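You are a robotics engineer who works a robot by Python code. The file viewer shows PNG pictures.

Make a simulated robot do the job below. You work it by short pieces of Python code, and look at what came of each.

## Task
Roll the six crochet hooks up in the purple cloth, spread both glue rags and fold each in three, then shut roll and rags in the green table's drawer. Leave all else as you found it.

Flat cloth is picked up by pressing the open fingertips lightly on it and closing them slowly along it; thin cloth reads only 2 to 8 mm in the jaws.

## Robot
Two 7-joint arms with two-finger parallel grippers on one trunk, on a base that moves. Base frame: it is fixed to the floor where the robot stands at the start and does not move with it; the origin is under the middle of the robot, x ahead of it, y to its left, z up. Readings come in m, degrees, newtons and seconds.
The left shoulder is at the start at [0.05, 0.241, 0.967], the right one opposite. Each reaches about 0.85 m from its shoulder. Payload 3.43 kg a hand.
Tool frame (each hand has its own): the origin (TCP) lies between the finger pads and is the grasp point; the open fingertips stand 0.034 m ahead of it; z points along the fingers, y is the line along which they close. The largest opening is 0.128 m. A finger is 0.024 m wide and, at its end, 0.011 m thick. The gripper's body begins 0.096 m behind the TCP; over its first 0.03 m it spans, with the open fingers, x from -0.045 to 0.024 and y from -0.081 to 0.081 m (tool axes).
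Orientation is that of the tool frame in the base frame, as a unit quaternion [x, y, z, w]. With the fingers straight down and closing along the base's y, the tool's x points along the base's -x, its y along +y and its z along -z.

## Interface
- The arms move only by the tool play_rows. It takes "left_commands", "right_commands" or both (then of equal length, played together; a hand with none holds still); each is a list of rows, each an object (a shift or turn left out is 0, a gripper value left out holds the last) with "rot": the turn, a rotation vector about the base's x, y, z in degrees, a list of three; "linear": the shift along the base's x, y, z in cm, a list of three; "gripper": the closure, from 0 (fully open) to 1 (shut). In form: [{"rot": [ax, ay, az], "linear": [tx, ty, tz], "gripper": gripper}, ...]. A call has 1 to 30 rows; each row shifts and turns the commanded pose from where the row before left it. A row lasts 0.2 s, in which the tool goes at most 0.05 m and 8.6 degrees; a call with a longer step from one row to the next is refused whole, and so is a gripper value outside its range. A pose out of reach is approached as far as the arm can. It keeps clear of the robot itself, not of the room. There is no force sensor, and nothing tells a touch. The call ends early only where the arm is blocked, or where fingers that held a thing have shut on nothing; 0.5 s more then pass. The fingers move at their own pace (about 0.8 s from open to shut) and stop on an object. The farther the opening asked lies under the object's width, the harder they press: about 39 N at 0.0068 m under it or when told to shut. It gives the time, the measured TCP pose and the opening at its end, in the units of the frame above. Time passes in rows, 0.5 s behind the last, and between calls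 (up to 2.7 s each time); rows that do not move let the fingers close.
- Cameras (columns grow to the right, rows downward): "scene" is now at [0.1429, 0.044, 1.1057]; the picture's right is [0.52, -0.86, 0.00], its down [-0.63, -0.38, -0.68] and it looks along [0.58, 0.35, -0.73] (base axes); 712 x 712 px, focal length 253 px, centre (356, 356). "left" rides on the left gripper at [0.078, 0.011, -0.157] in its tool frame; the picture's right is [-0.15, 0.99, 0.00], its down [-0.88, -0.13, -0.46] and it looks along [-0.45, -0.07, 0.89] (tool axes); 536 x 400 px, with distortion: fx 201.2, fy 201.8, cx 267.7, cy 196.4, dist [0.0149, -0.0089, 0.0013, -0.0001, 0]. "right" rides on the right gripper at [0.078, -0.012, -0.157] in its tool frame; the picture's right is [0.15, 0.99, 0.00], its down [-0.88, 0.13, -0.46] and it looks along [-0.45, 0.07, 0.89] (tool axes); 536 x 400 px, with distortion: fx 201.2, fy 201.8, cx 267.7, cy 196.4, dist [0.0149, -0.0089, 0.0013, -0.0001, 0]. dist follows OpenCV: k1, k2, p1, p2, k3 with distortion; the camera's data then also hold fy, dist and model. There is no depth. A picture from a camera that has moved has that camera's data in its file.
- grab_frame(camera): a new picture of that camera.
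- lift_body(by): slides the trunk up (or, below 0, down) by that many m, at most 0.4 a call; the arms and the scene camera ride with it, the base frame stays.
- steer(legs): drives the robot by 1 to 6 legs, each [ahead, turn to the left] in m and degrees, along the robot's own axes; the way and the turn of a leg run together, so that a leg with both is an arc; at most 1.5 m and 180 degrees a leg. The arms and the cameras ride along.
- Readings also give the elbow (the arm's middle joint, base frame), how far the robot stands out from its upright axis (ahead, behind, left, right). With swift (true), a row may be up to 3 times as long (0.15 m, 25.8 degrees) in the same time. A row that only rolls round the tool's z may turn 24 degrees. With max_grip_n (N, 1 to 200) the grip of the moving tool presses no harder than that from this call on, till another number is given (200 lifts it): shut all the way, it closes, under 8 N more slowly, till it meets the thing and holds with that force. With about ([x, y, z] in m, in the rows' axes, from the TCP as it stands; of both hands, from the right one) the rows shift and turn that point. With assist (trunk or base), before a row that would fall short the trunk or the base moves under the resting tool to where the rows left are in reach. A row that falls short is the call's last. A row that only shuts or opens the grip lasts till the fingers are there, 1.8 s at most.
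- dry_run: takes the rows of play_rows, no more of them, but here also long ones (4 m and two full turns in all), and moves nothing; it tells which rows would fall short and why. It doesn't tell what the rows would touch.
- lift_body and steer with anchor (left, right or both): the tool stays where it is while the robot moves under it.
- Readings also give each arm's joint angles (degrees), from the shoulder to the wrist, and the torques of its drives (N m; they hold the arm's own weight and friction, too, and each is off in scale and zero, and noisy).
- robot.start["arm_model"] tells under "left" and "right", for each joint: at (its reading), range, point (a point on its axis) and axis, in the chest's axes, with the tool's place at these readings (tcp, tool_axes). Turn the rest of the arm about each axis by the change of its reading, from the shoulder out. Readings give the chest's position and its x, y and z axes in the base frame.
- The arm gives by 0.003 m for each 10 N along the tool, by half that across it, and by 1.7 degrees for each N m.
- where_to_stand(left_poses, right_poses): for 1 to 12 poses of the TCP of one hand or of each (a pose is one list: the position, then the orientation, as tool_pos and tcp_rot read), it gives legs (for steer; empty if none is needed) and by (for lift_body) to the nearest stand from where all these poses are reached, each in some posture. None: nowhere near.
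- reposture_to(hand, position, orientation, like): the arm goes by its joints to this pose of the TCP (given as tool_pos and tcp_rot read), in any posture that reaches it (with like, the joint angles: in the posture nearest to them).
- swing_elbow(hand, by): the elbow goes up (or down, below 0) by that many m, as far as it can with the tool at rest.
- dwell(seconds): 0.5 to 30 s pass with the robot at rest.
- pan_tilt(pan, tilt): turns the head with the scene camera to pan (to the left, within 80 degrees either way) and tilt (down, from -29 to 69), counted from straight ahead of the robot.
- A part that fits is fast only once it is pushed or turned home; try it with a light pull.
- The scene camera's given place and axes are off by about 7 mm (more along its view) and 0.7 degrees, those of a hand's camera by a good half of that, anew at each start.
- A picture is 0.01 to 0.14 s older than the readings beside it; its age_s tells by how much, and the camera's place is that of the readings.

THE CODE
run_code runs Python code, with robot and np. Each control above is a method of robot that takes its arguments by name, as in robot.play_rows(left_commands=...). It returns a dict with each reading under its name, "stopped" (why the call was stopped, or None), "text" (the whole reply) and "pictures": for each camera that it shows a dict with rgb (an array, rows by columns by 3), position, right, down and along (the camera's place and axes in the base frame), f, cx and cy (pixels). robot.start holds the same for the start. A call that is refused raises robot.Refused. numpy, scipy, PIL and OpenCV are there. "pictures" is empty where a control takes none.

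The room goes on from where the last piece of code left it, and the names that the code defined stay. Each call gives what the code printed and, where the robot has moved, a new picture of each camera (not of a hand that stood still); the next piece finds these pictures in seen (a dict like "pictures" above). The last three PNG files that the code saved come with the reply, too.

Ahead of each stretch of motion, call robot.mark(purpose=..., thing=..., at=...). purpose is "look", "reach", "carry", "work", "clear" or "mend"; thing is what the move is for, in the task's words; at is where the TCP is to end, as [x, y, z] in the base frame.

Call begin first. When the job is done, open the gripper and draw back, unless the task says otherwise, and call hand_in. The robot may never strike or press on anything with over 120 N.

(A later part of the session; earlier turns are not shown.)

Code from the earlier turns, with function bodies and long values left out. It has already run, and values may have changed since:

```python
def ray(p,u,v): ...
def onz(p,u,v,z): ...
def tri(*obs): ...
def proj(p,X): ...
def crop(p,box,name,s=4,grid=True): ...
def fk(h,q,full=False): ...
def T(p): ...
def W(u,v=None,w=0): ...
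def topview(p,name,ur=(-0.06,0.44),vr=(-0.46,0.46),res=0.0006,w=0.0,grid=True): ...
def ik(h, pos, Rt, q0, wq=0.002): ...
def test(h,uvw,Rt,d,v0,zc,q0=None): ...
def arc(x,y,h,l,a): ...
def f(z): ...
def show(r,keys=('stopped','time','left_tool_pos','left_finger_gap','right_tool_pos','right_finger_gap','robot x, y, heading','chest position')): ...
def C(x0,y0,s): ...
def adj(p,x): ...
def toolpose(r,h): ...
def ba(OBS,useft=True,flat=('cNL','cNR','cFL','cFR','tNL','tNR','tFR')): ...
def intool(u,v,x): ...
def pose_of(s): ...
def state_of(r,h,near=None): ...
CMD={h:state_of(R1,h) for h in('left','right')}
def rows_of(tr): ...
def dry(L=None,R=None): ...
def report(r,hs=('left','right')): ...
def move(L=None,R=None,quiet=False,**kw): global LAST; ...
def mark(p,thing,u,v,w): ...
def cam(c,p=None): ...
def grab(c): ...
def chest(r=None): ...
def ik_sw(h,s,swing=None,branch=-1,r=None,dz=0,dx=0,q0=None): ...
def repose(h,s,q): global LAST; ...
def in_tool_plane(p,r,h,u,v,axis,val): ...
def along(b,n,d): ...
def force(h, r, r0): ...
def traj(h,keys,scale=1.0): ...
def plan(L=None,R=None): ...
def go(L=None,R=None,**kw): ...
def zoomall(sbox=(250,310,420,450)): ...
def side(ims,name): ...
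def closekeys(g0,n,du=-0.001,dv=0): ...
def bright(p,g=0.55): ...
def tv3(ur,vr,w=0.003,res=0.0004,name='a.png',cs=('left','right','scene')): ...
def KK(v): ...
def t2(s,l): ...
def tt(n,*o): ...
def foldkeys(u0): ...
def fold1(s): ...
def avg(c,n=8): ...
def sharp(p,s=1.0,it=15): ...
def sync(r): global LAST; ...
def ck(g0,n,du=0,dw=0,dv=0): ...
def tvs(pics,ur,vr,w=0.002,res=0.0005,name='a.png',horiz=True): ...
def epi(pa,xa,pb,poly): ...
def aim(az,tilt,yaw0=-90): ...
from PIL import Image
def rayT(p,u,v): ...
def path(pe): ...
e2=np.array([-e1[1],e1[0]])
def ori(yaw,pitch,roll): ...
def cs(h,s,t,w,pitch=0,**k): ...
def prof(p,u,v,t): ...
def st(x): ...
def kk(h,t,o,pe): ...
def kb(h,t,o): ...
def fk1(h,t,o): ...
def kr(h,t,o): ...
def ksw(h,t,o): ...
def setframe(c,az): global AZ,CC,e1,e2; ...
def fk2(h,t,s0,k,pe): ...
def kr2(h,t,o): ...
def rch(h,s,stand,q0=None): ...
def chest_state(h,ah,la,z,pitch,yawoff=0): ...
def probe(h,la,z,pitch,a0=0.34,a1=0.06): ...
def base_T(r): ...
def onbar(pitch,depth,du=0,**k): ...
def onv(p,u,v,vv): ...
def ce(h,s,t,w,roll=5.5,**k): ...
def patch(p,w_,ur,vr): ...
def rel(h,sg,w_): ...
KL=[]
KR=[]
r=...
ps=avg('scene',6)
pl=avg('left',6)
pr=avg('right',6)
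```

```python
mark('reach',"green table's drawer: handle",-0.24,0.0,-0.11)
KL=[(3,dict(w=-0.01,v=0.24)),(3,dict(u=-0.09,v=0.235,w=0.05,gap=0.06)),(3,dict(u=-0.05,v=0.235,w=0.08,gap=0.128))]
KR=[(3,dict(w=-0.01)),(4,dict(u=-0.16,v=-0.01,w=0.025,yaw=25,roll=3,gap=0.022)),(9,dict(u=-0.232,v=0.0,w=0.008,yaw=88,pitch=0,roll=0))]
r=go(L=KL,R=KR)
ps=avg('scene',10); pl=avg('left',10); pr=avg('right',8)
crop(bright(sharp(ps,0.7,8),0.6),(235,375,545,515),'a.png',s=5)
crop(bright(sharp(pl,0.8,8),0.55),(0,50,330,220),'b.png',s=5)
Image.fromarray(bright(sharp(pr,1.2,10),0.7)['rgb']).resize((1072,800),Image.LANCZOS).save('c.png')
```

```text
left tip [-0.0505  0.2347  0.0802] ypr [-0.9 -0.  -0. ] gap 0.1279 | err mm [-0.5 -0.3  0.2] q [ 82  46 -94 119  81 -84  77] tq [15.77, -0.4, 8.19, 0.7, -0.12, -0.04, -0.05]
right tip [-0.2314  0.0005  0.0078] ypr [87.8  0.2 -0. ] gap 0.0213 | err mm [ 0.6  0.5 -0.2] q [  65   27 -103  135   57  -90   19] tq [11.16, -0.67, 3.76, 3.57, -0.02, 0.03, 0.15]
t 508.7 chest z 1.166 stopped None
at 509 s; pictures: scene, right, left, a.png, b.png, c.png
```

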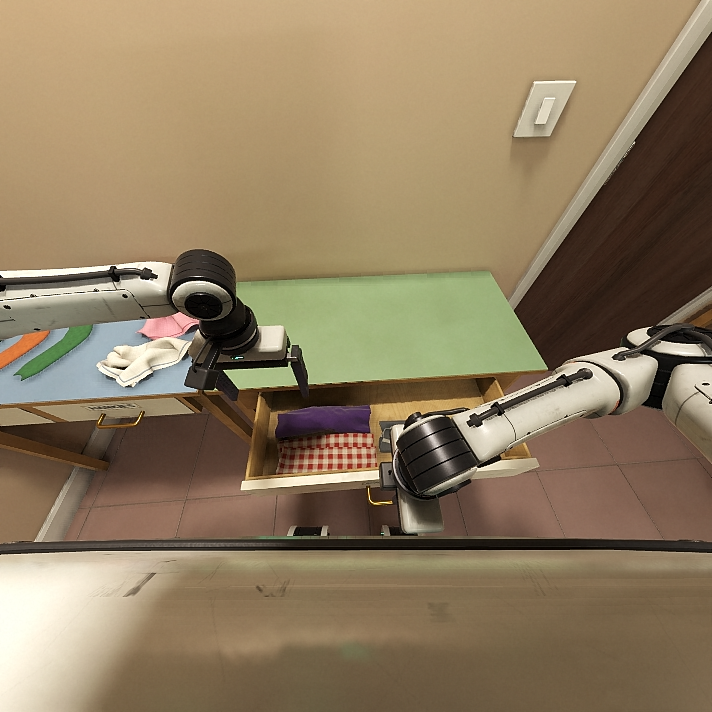

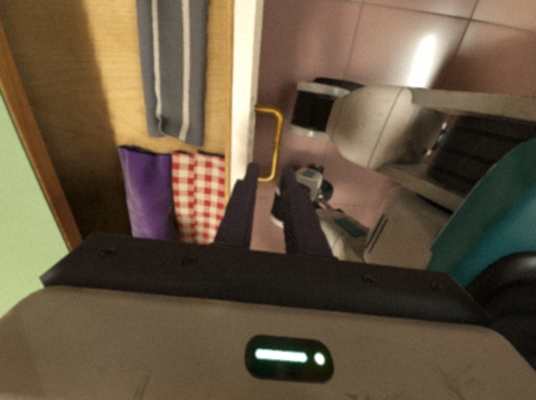

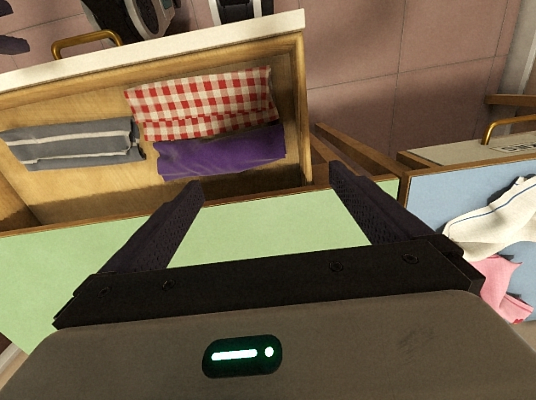

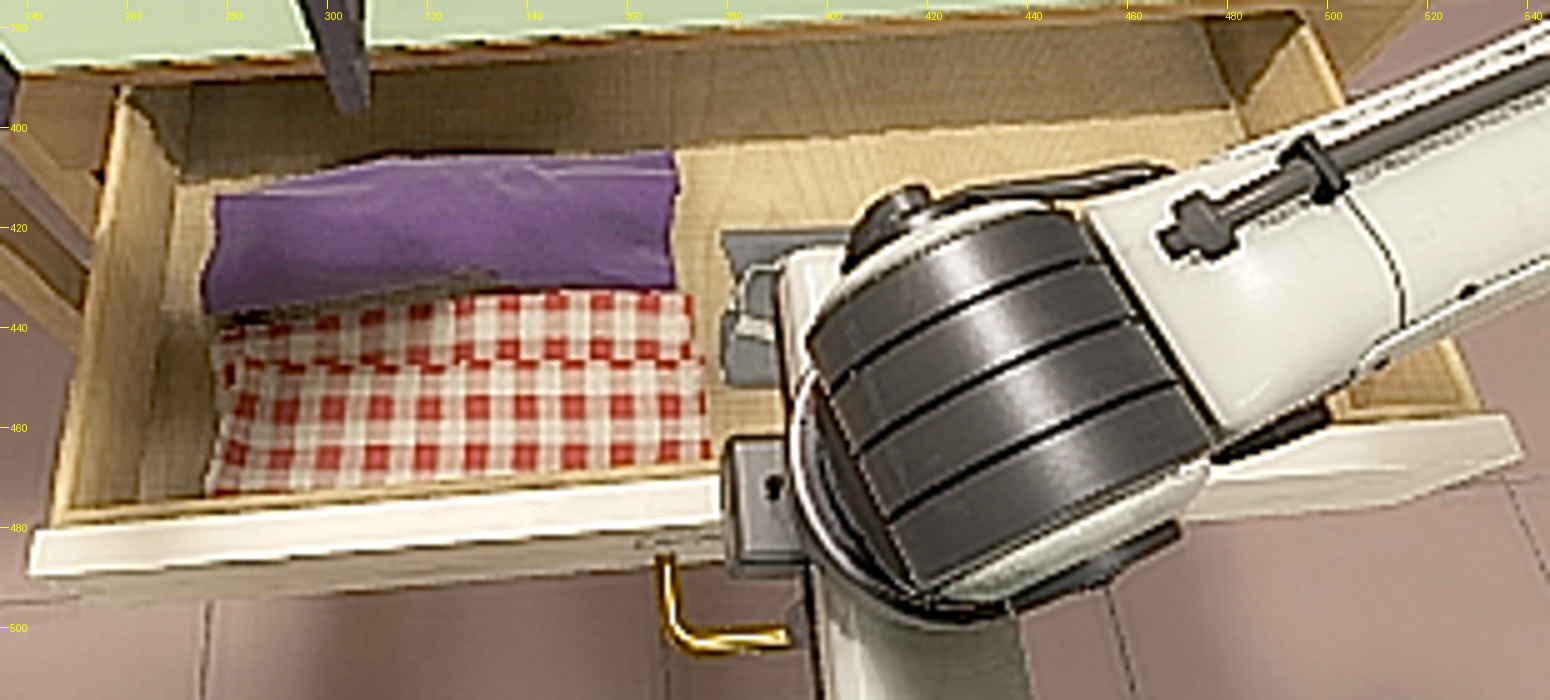

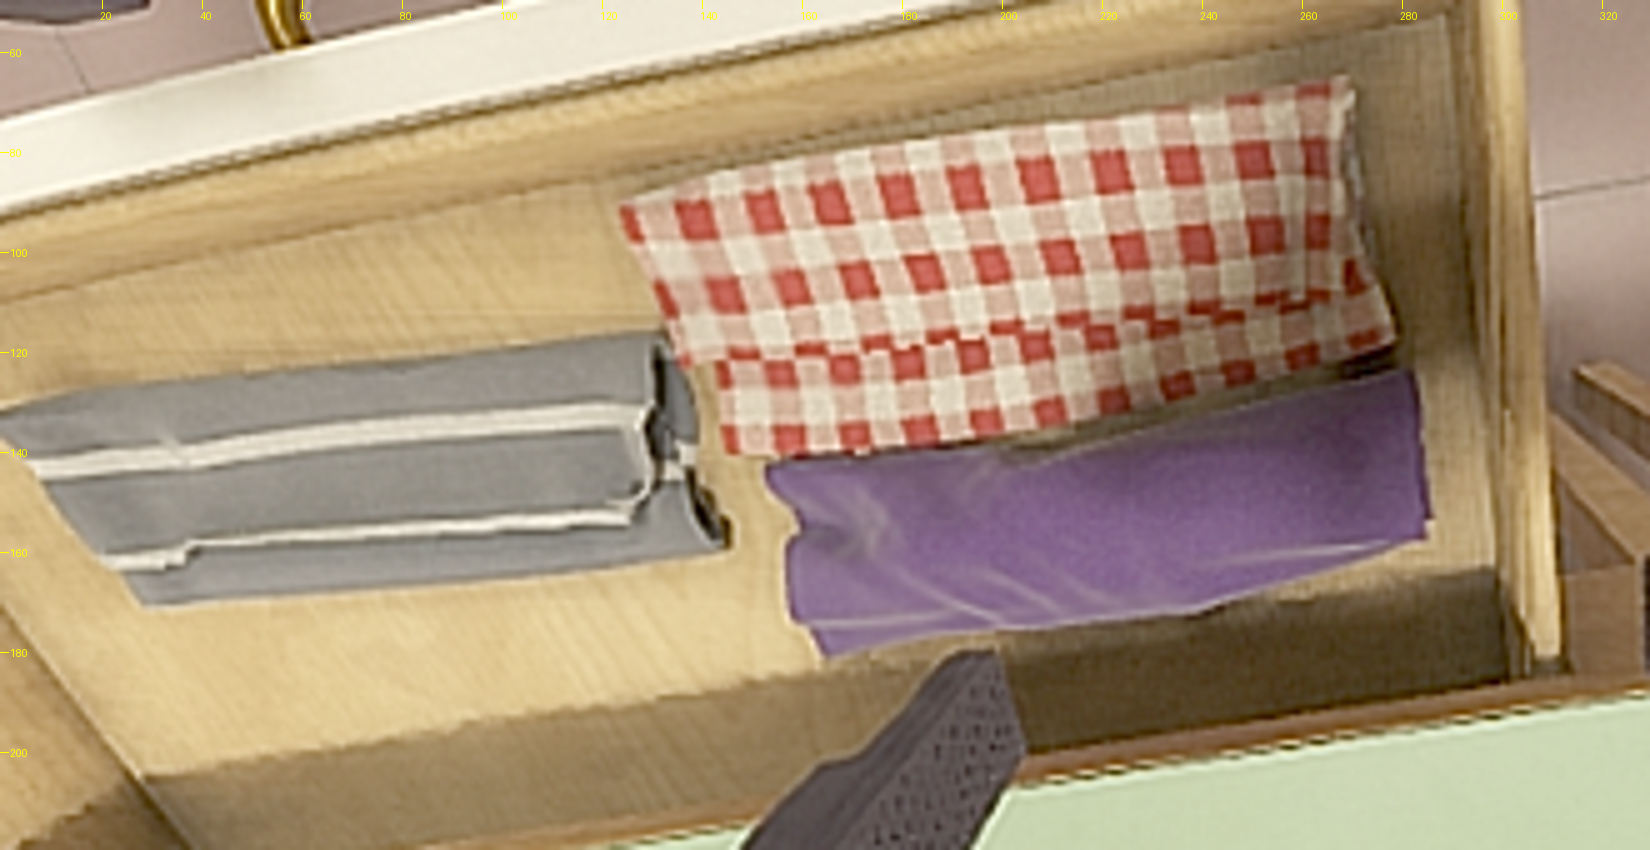

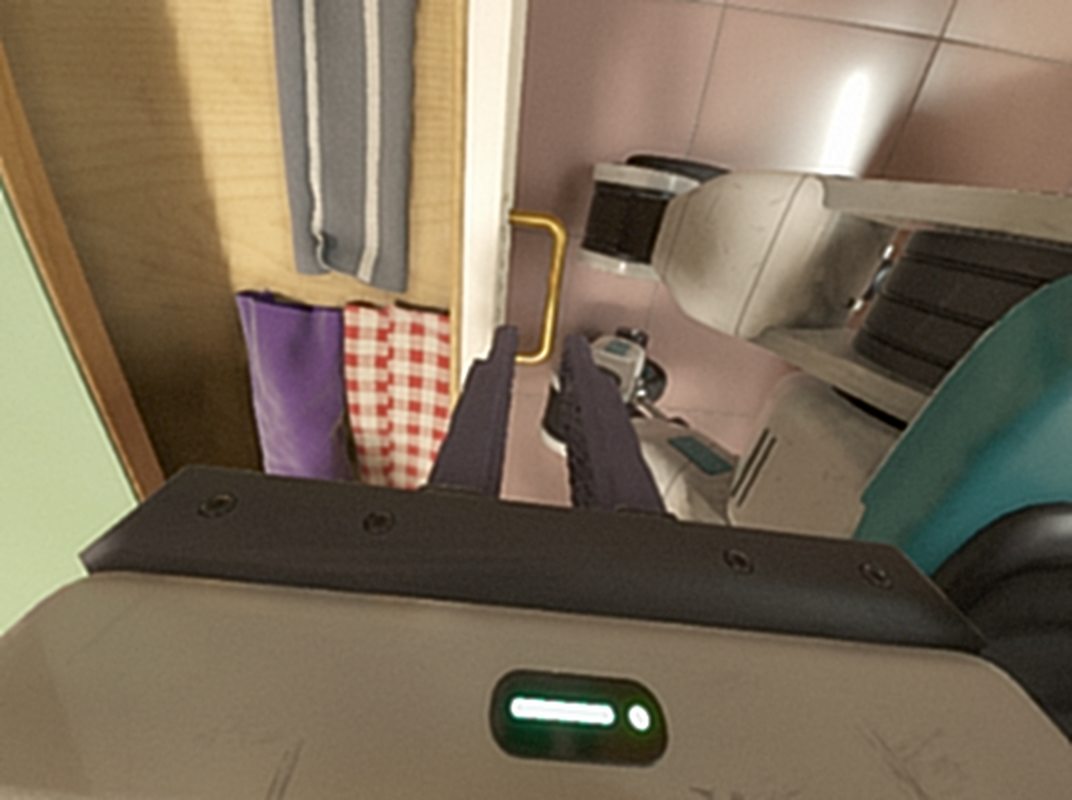

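```python
crop(bright(sharp(pl,0.8,8),0.55),(100,105,165,170),'a.png',s=12)
crop(bright(sharp(pr,1.2,14),0.55),(135,95,215,160),'b.png',s=12)
crop(bright(sharp(ps,0.7,8),0.6),(370,412,400,458),'c.png',s=16)
print('bar',epi(ps,(385,502.5),pr,[(279.5,118),(273,174)]),epi(ps,(385,502.5),pl,[(57,45),(110,33)]))
print('stripe end',epi(ps,(381,438),pl,[(124,131),(130,133)]),'corner',epi(ps,(383,429),pl,[(130,138),(129,148),(125,153)]))
```

```text
bar (array([-0.2418,  0.0139, -0.0952]), [0.0, 0.0]) (array([-0.2417,  0.0138, -0.0957]), [0.0, 0.0])
stripe end (array([-0.1054,  0.0053, -0.0904]), [0.0023, 0.0023]) corner (array([-0.0826, -0.0032, -0.0857]), [0.0, 0.0])
at 509 s; pictures: a.png, b.png, c.png
```

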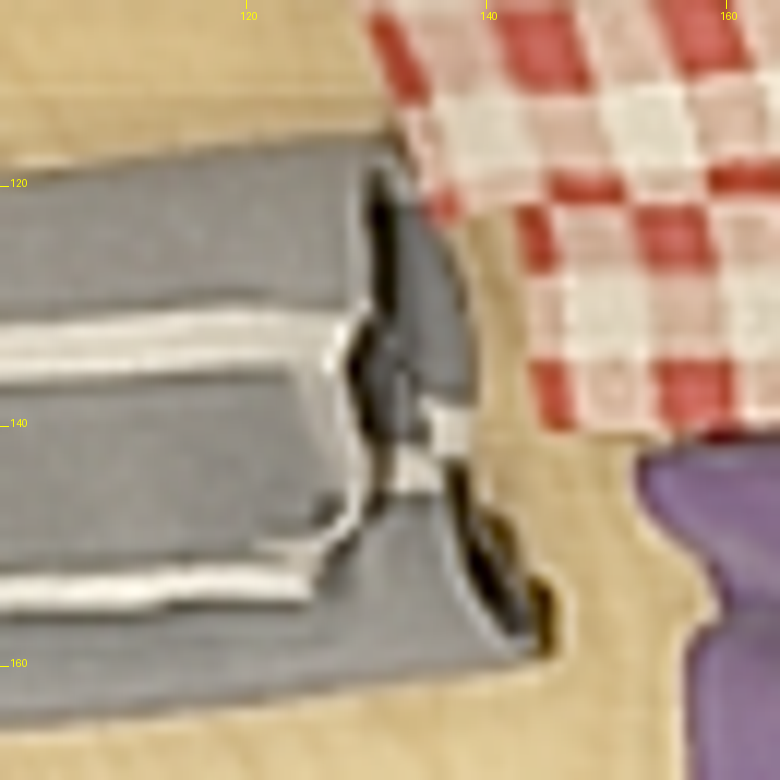

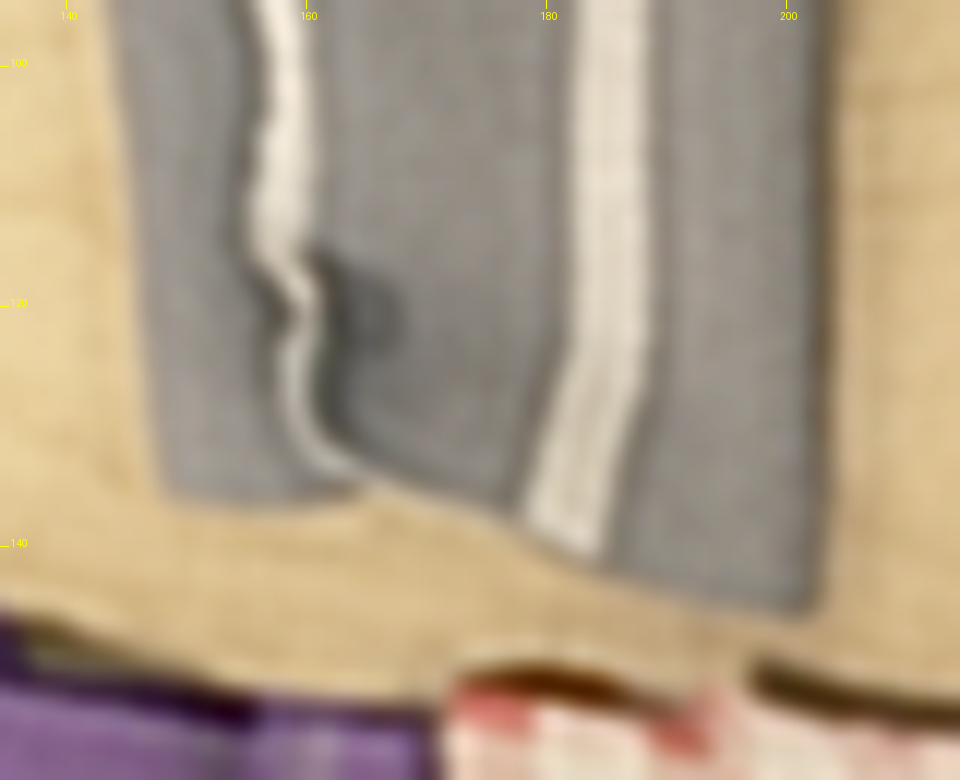

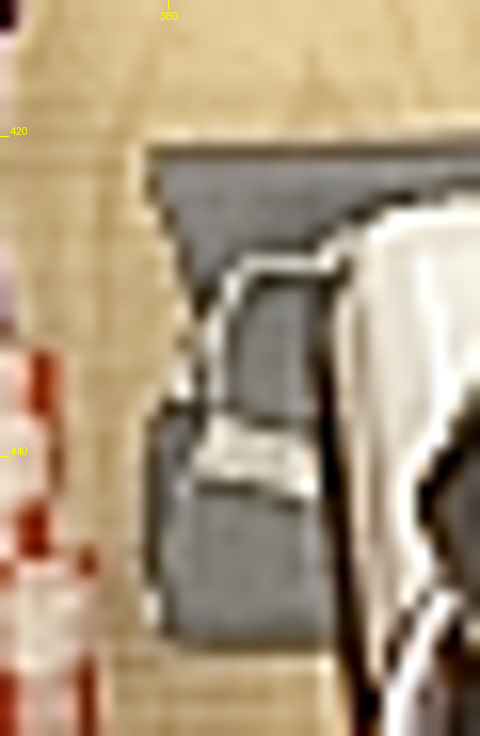

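```python
mark('work','grey striped glue rag: pat its curled end flat',-0.097,-0.008,-0.116)
KR=[(4,dict(u=-0.115,v=-0.04,w=-0.005,yaw=90)),(4,dict(u=-0.097,v=-0.046,w=-0.092)),(3,dict(v=-0.012,w=-0.104)),(3,dict(v=-0.008,w=-0.1162)),(1,{}),(4,dict(u=-0.11,v=-0.008,w=-0.015)),(5,dict(u=-0.232,v=0.0,w=0.004))]
r=go(R=KR)
ps=avg('scene',8); pl=avg('left',10); pr=avg('right',8)
crop(bright(sharp(pl,0.8,8),0.55),(0,50,330,220),'b.png',s=5)
crop(bright(sharp(pr,1.2,14),0.55),(110,40,300,200),'a.png',s=6)
```

```text
right tip [-0.2316  0.0005  0.0038] ypr [89.7  0.2 -0.1] gap 0.0213 | err mm [ 0.4  0.5 -0.2] q [  64   27 -103  135   56  -90   17] tq [10.82, -0.5, 3.72, 3.13, -0.04, 0.09, 0.05]
t 513.9 chest z 1.1654 stopped None
at 514 s; pictures: scene, right, b.png, a.png
```

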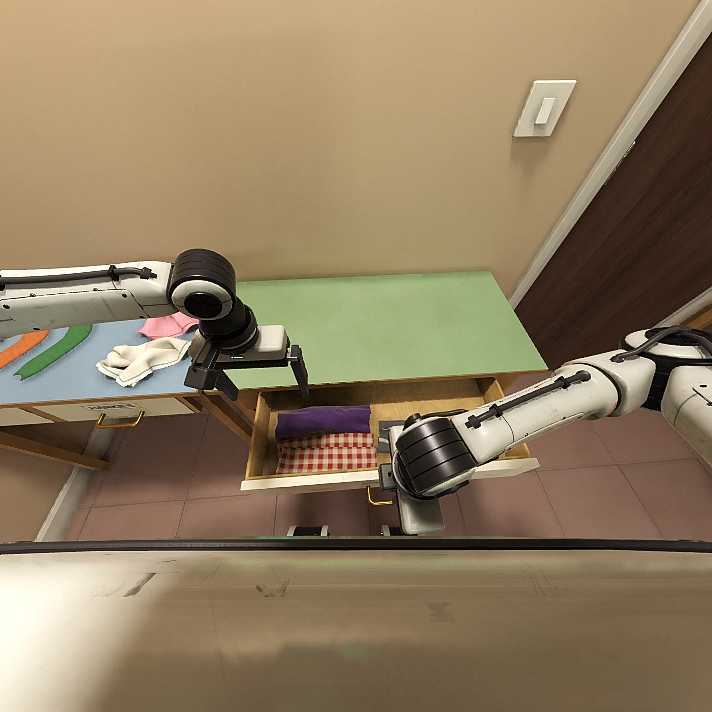

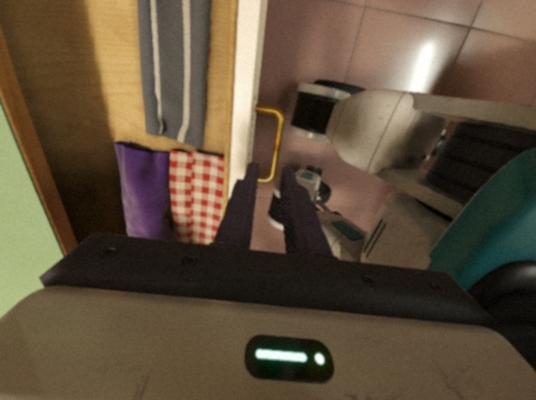

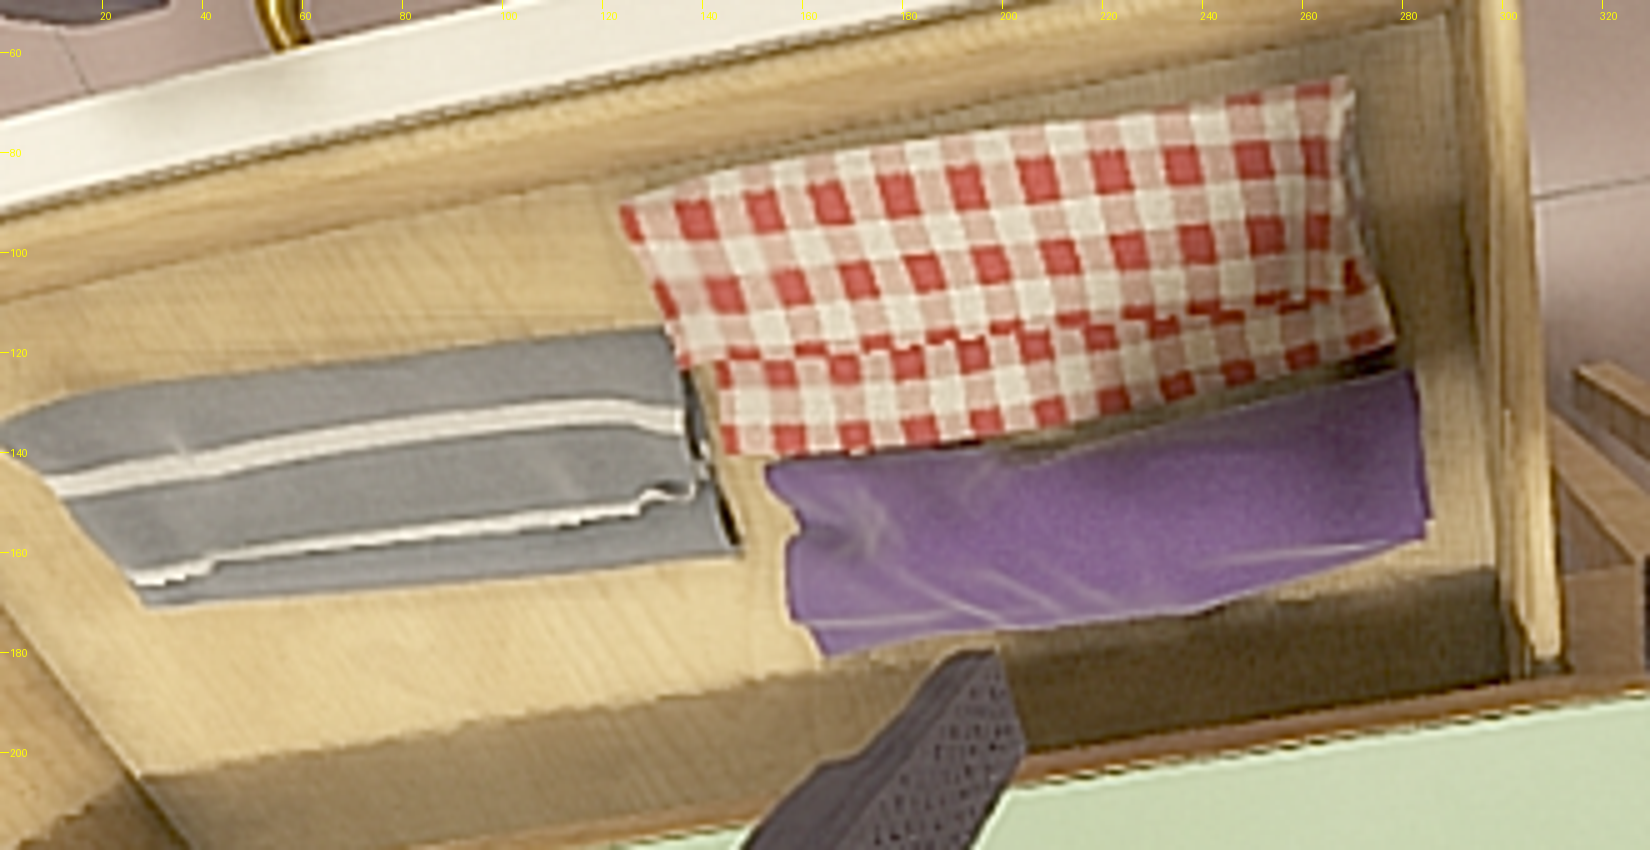

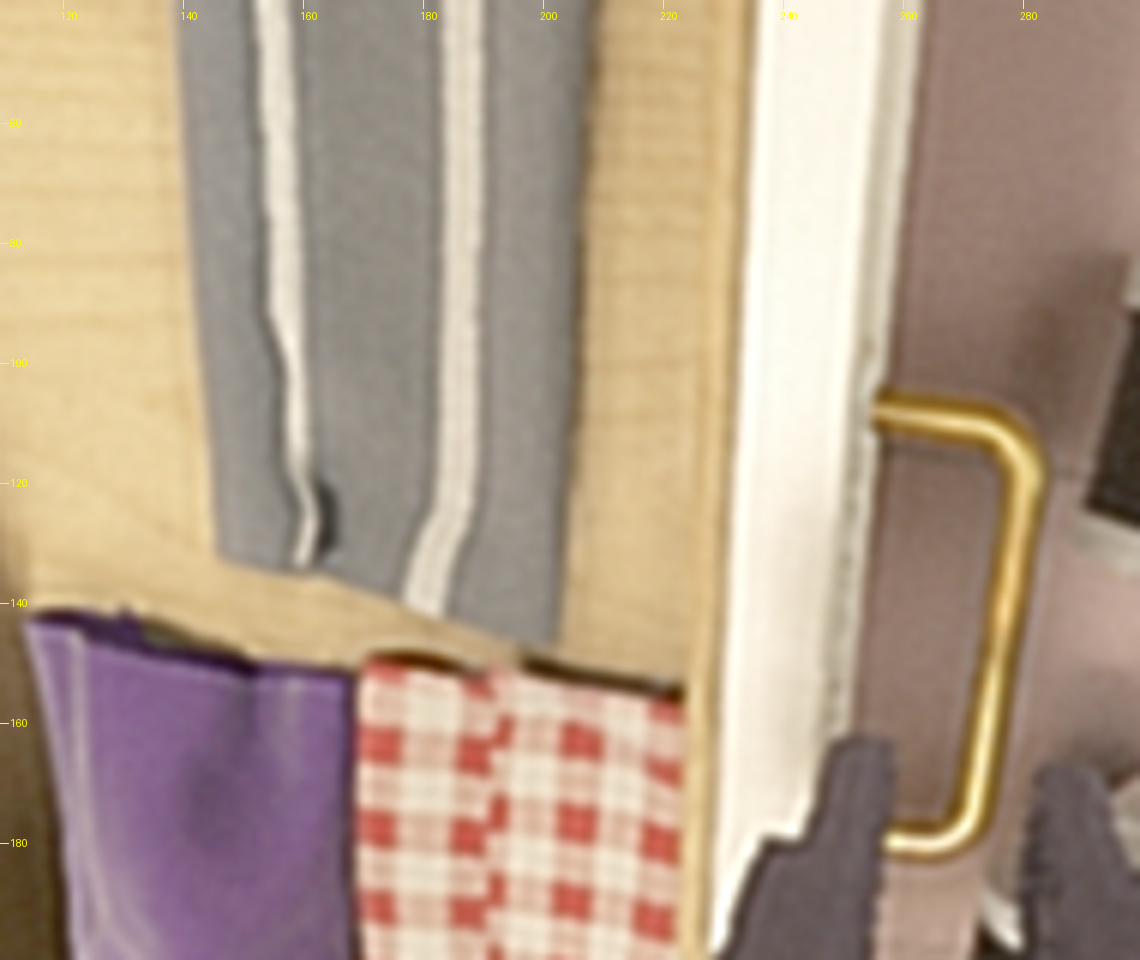

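```python
BAR=np.array([-0.0215,0.0,-0.094])
mark('reach',"green table's drawer: handle",-0.241,0.0,-0.111)
r=go(R=[(2,dict(u=-0.242,w=-0.025,pitch=1)),(5,onbar(3,0.017,-0.2205)),(1,dict(gap=0.0))],max_grip_n=40)
r_grip=r
assert 0.006<r['right_finger_gap']<0.013
mark('work',"green table's drawer: push it shut",-0.017,0.0,-0.11)
r=go(R=[(3,onbar(5,0.017,-0.195)),(9,onbar(14,0.017,-0.035)),(5,onbar(16,0.017,0.006))])
s_=state_of(r,'right',90);print('lag',CMD['right'][0]-s_[0],'bar u',s_[0]-0.017*np.sin(np.radians(s_[4])),force('right',r,r_grip))
ps=avg('scene',6); pr=avg('right',4); pl=avg('left',4)
crop(bright(sharp(ps,0.7,8),0.7),(195,340,565,470),'a.png',s=4)
```

```text
right tip [-0.24    0.0005 -0.1115] ypr [90.5  3.  -0.2] gap 0.0096 | err mm [ 1.1  0.5 -0.5] q [  54   25 -116  121   37  -79   16] tq [9.55, -0.83, 3.02, 4.45, 0.13, 0.23, 0.35]
t 516.4 chest z 1.1645 stopped None
right tip [-0.0162  0.0006 -0.111 ] ypr [90.8 15.2  0. ] gap 0.0096 | err mm [-5.4  0.6 -0.7] q [  64   21 -109   95   44  -64   -4] tq [18.32, -0.29, 6.01, 1.06, -1.68, 0.64, 0.36]
t 520.1 chest z 1.1658 stopped None
lag 0.0054318083962198605 bar u -0.0207057383781033 [-10.9   0.5  -5. ]
at 520 s; pictures: scene, right, a.png
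```

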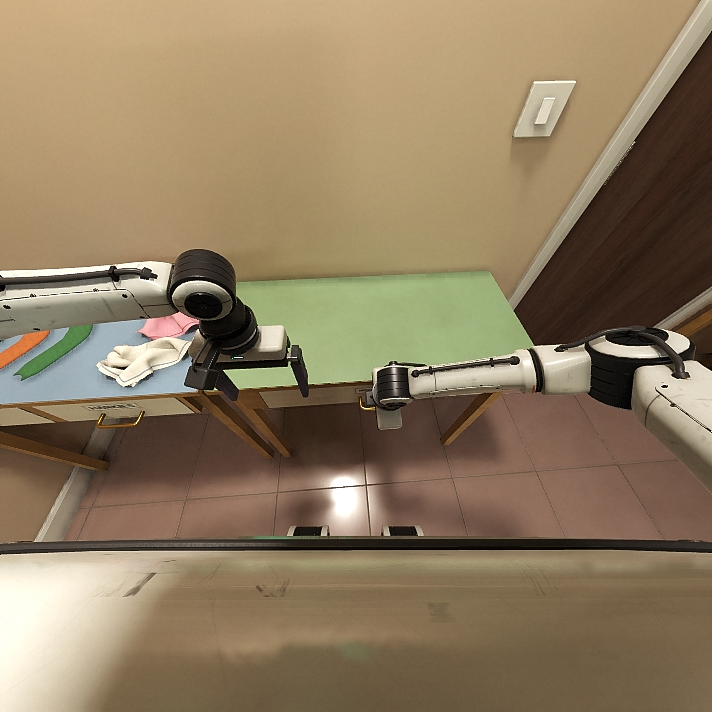

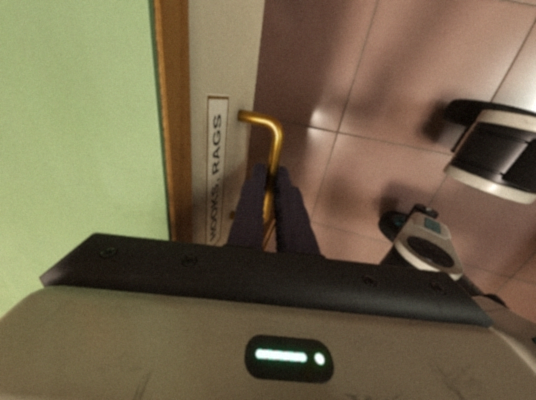

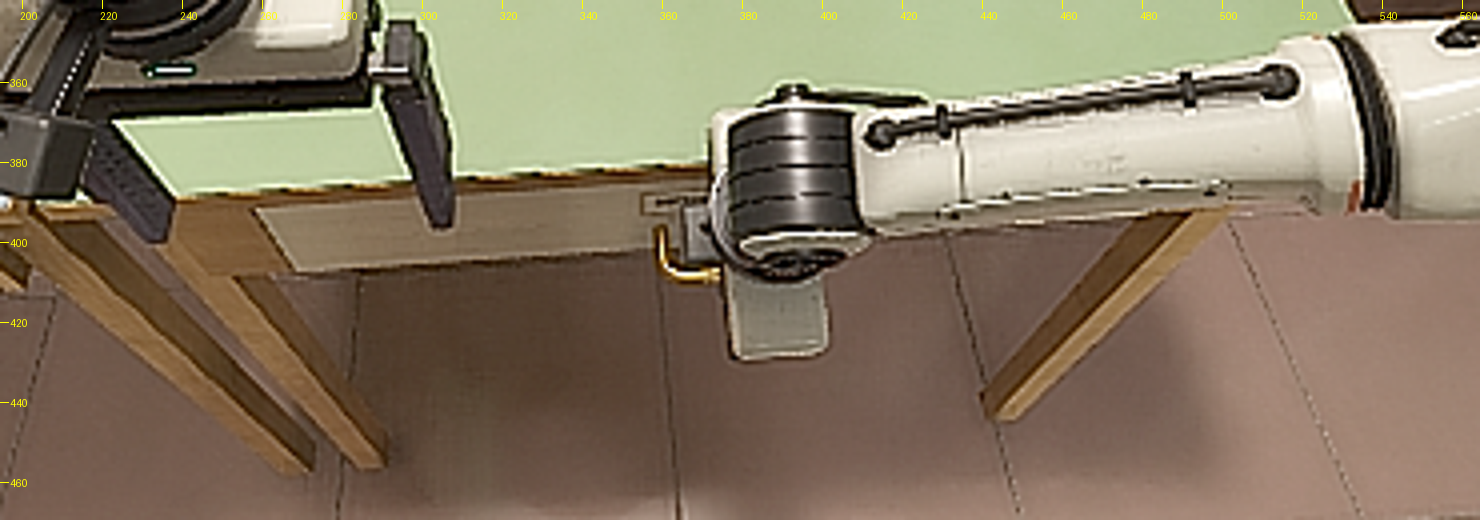

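```python
r=go(R=[(2,onbar(16,0.017,0.010))])
s2=state_of(r,'right',90);print('moved',s2[0]-s_[0],force('right',r,r_grip))
if s2[0]-s_[0]>0.003:
    r=go(R=[(2,onbar(16,0.017,0.013))]);s3=state_of(r,'right',90);print('moved',s3[0]-s2[0],force('right',r,r_grip))
mark('clear',"green table's drawer",-0.12,-0.16,0.10)
KR=[(2,onbar(16,0.017,0.0012)),(3,dict(gap=0.024,du=-0.0005)),(1,dict(du=-0.0002)),(4,onbar(16,-0.04,-0.001)),(7,dict(u=-0.12,v=-0.16,w=0.10,pitch=5,gap=0.128))]
r=go(R=KR,max_grip_n=200)
ps=avg('scene',8); pr=avg('right',6); pl=avg('left',6)
Image.fromarray(bright(sharp(ps,0.7,6),0.85)['rgb']).resize((1424,1424),Image.LANCZOS).save('a.png')
crop(bright(sharp(ps,0.7,8),0.7),(195,340,565,470),'b.png',s=4)
```

```text
right tip [-0.0162  0.0005 -0.111 ] ypr [90.7 15.1 -0.1] gap 0.0096 | err mm [-9.4  0.5 -0.7] q [  64   21 -109   94   45  -64   -4] tq [22.36, -0.87, 7.38, -1.57, -2.64, 0.93, 0.23]
t 521.0 chest z 1.1658 stopped None
moved 3.1703822451392694e-05 [-18.9  -1.1  -2.9]
right tip [-0.1203 -0.1592  0.1   ] ypr [90.2  5.2 -0.1] gap 0.1279 | err mm [-0.3  0.8  0. ] q [ 87  64 -98 136  77 -82 -21] tq [11.19, 0.11, 4.28, 0.96, -0.1, 0.06, 0.15]
t 525.3 chest z 1.1654 stopped None
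at 525 s; pictures: scene, right, a.png, b.png
```

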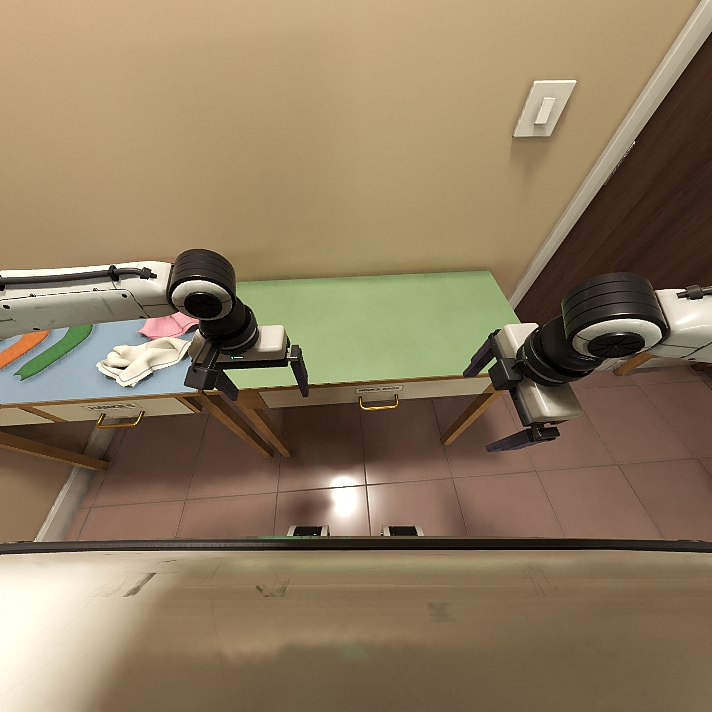

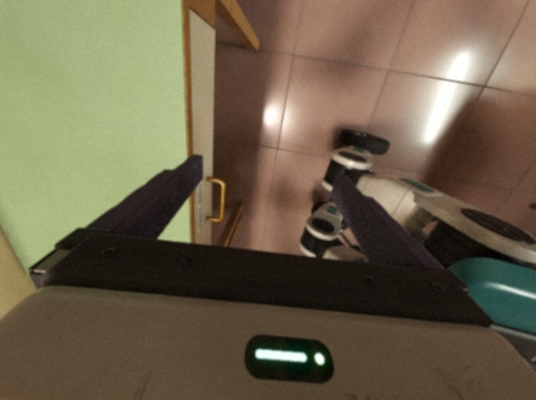

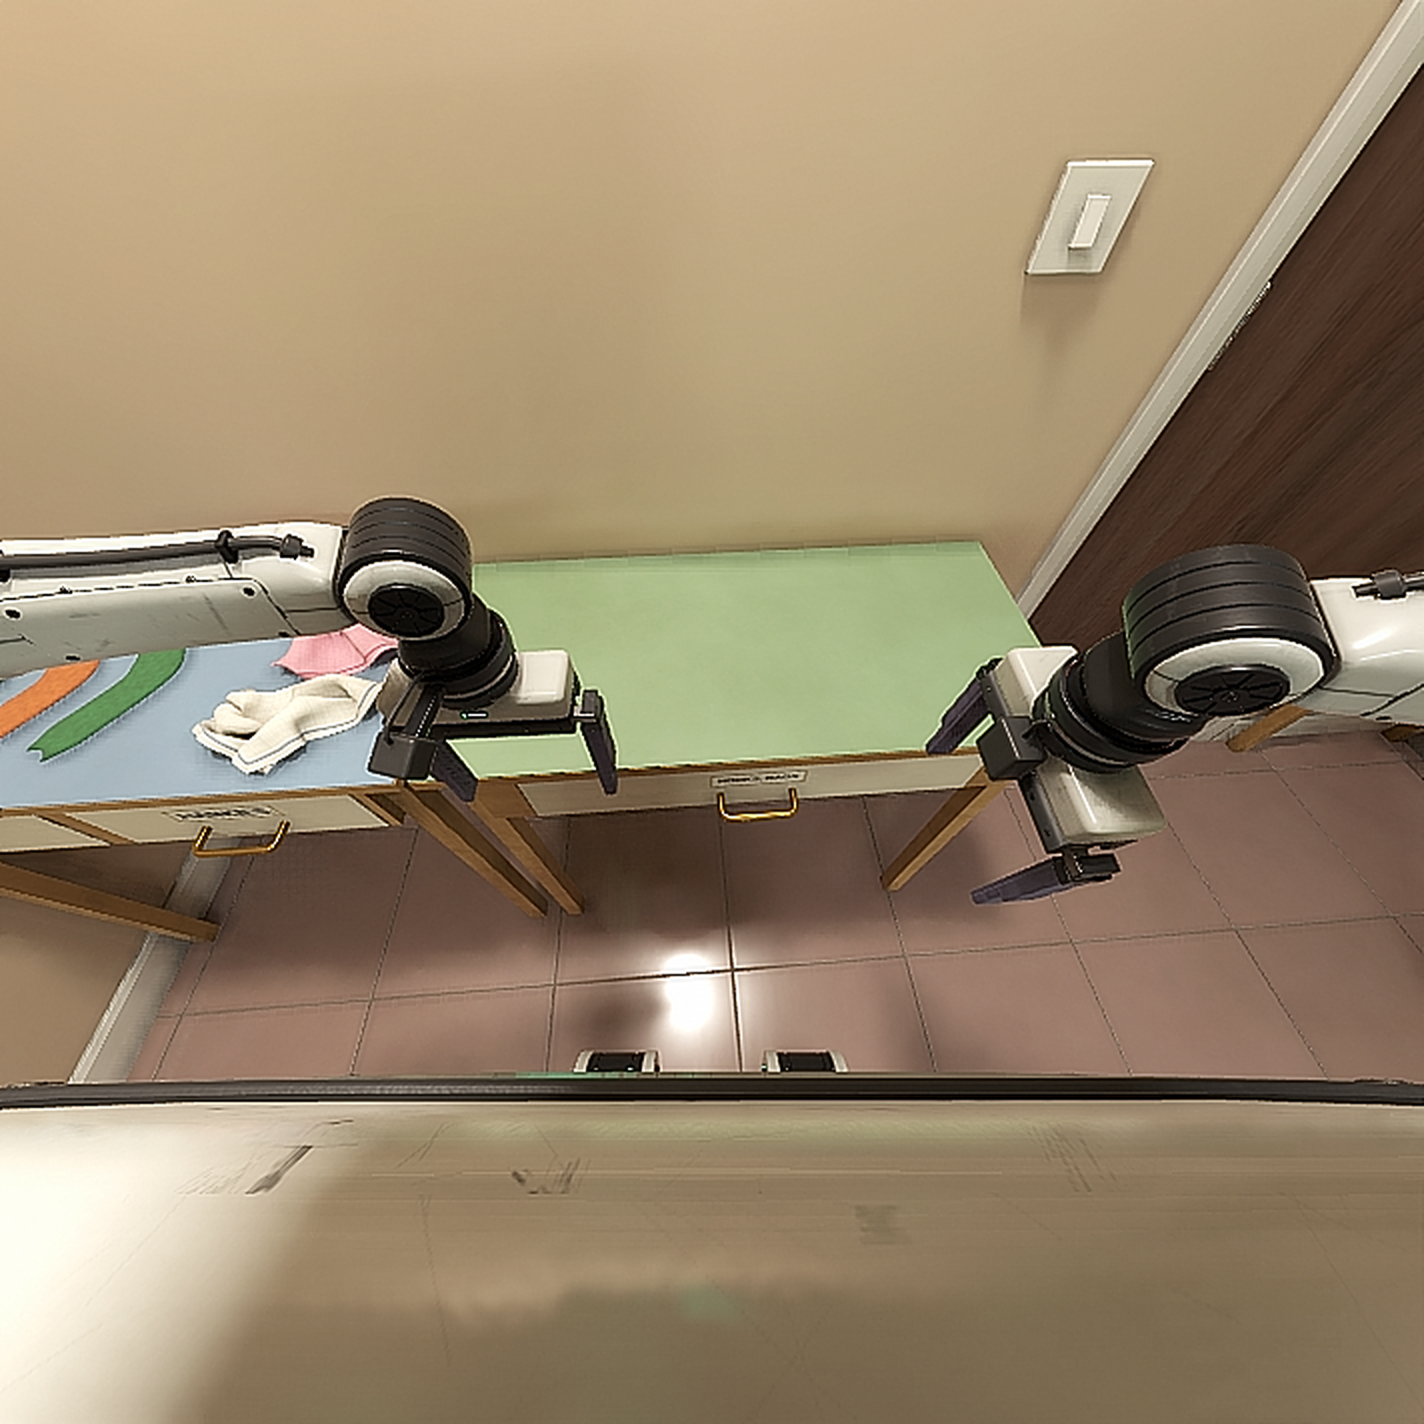

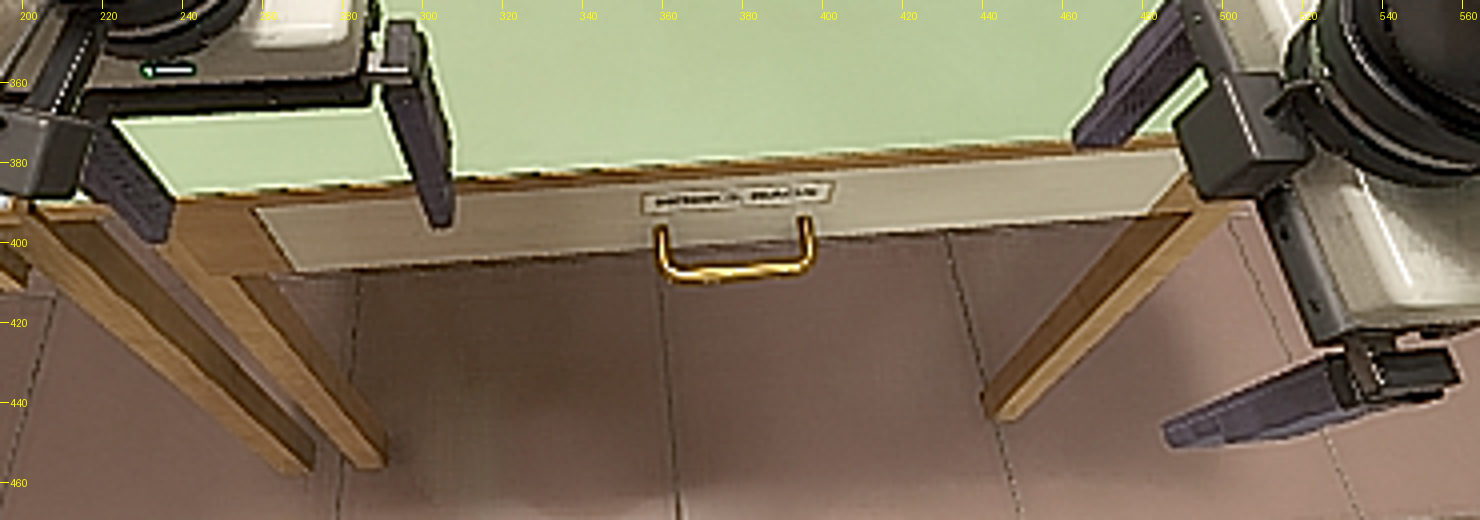

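Request:
hand_in()

```text
Handed in.
```

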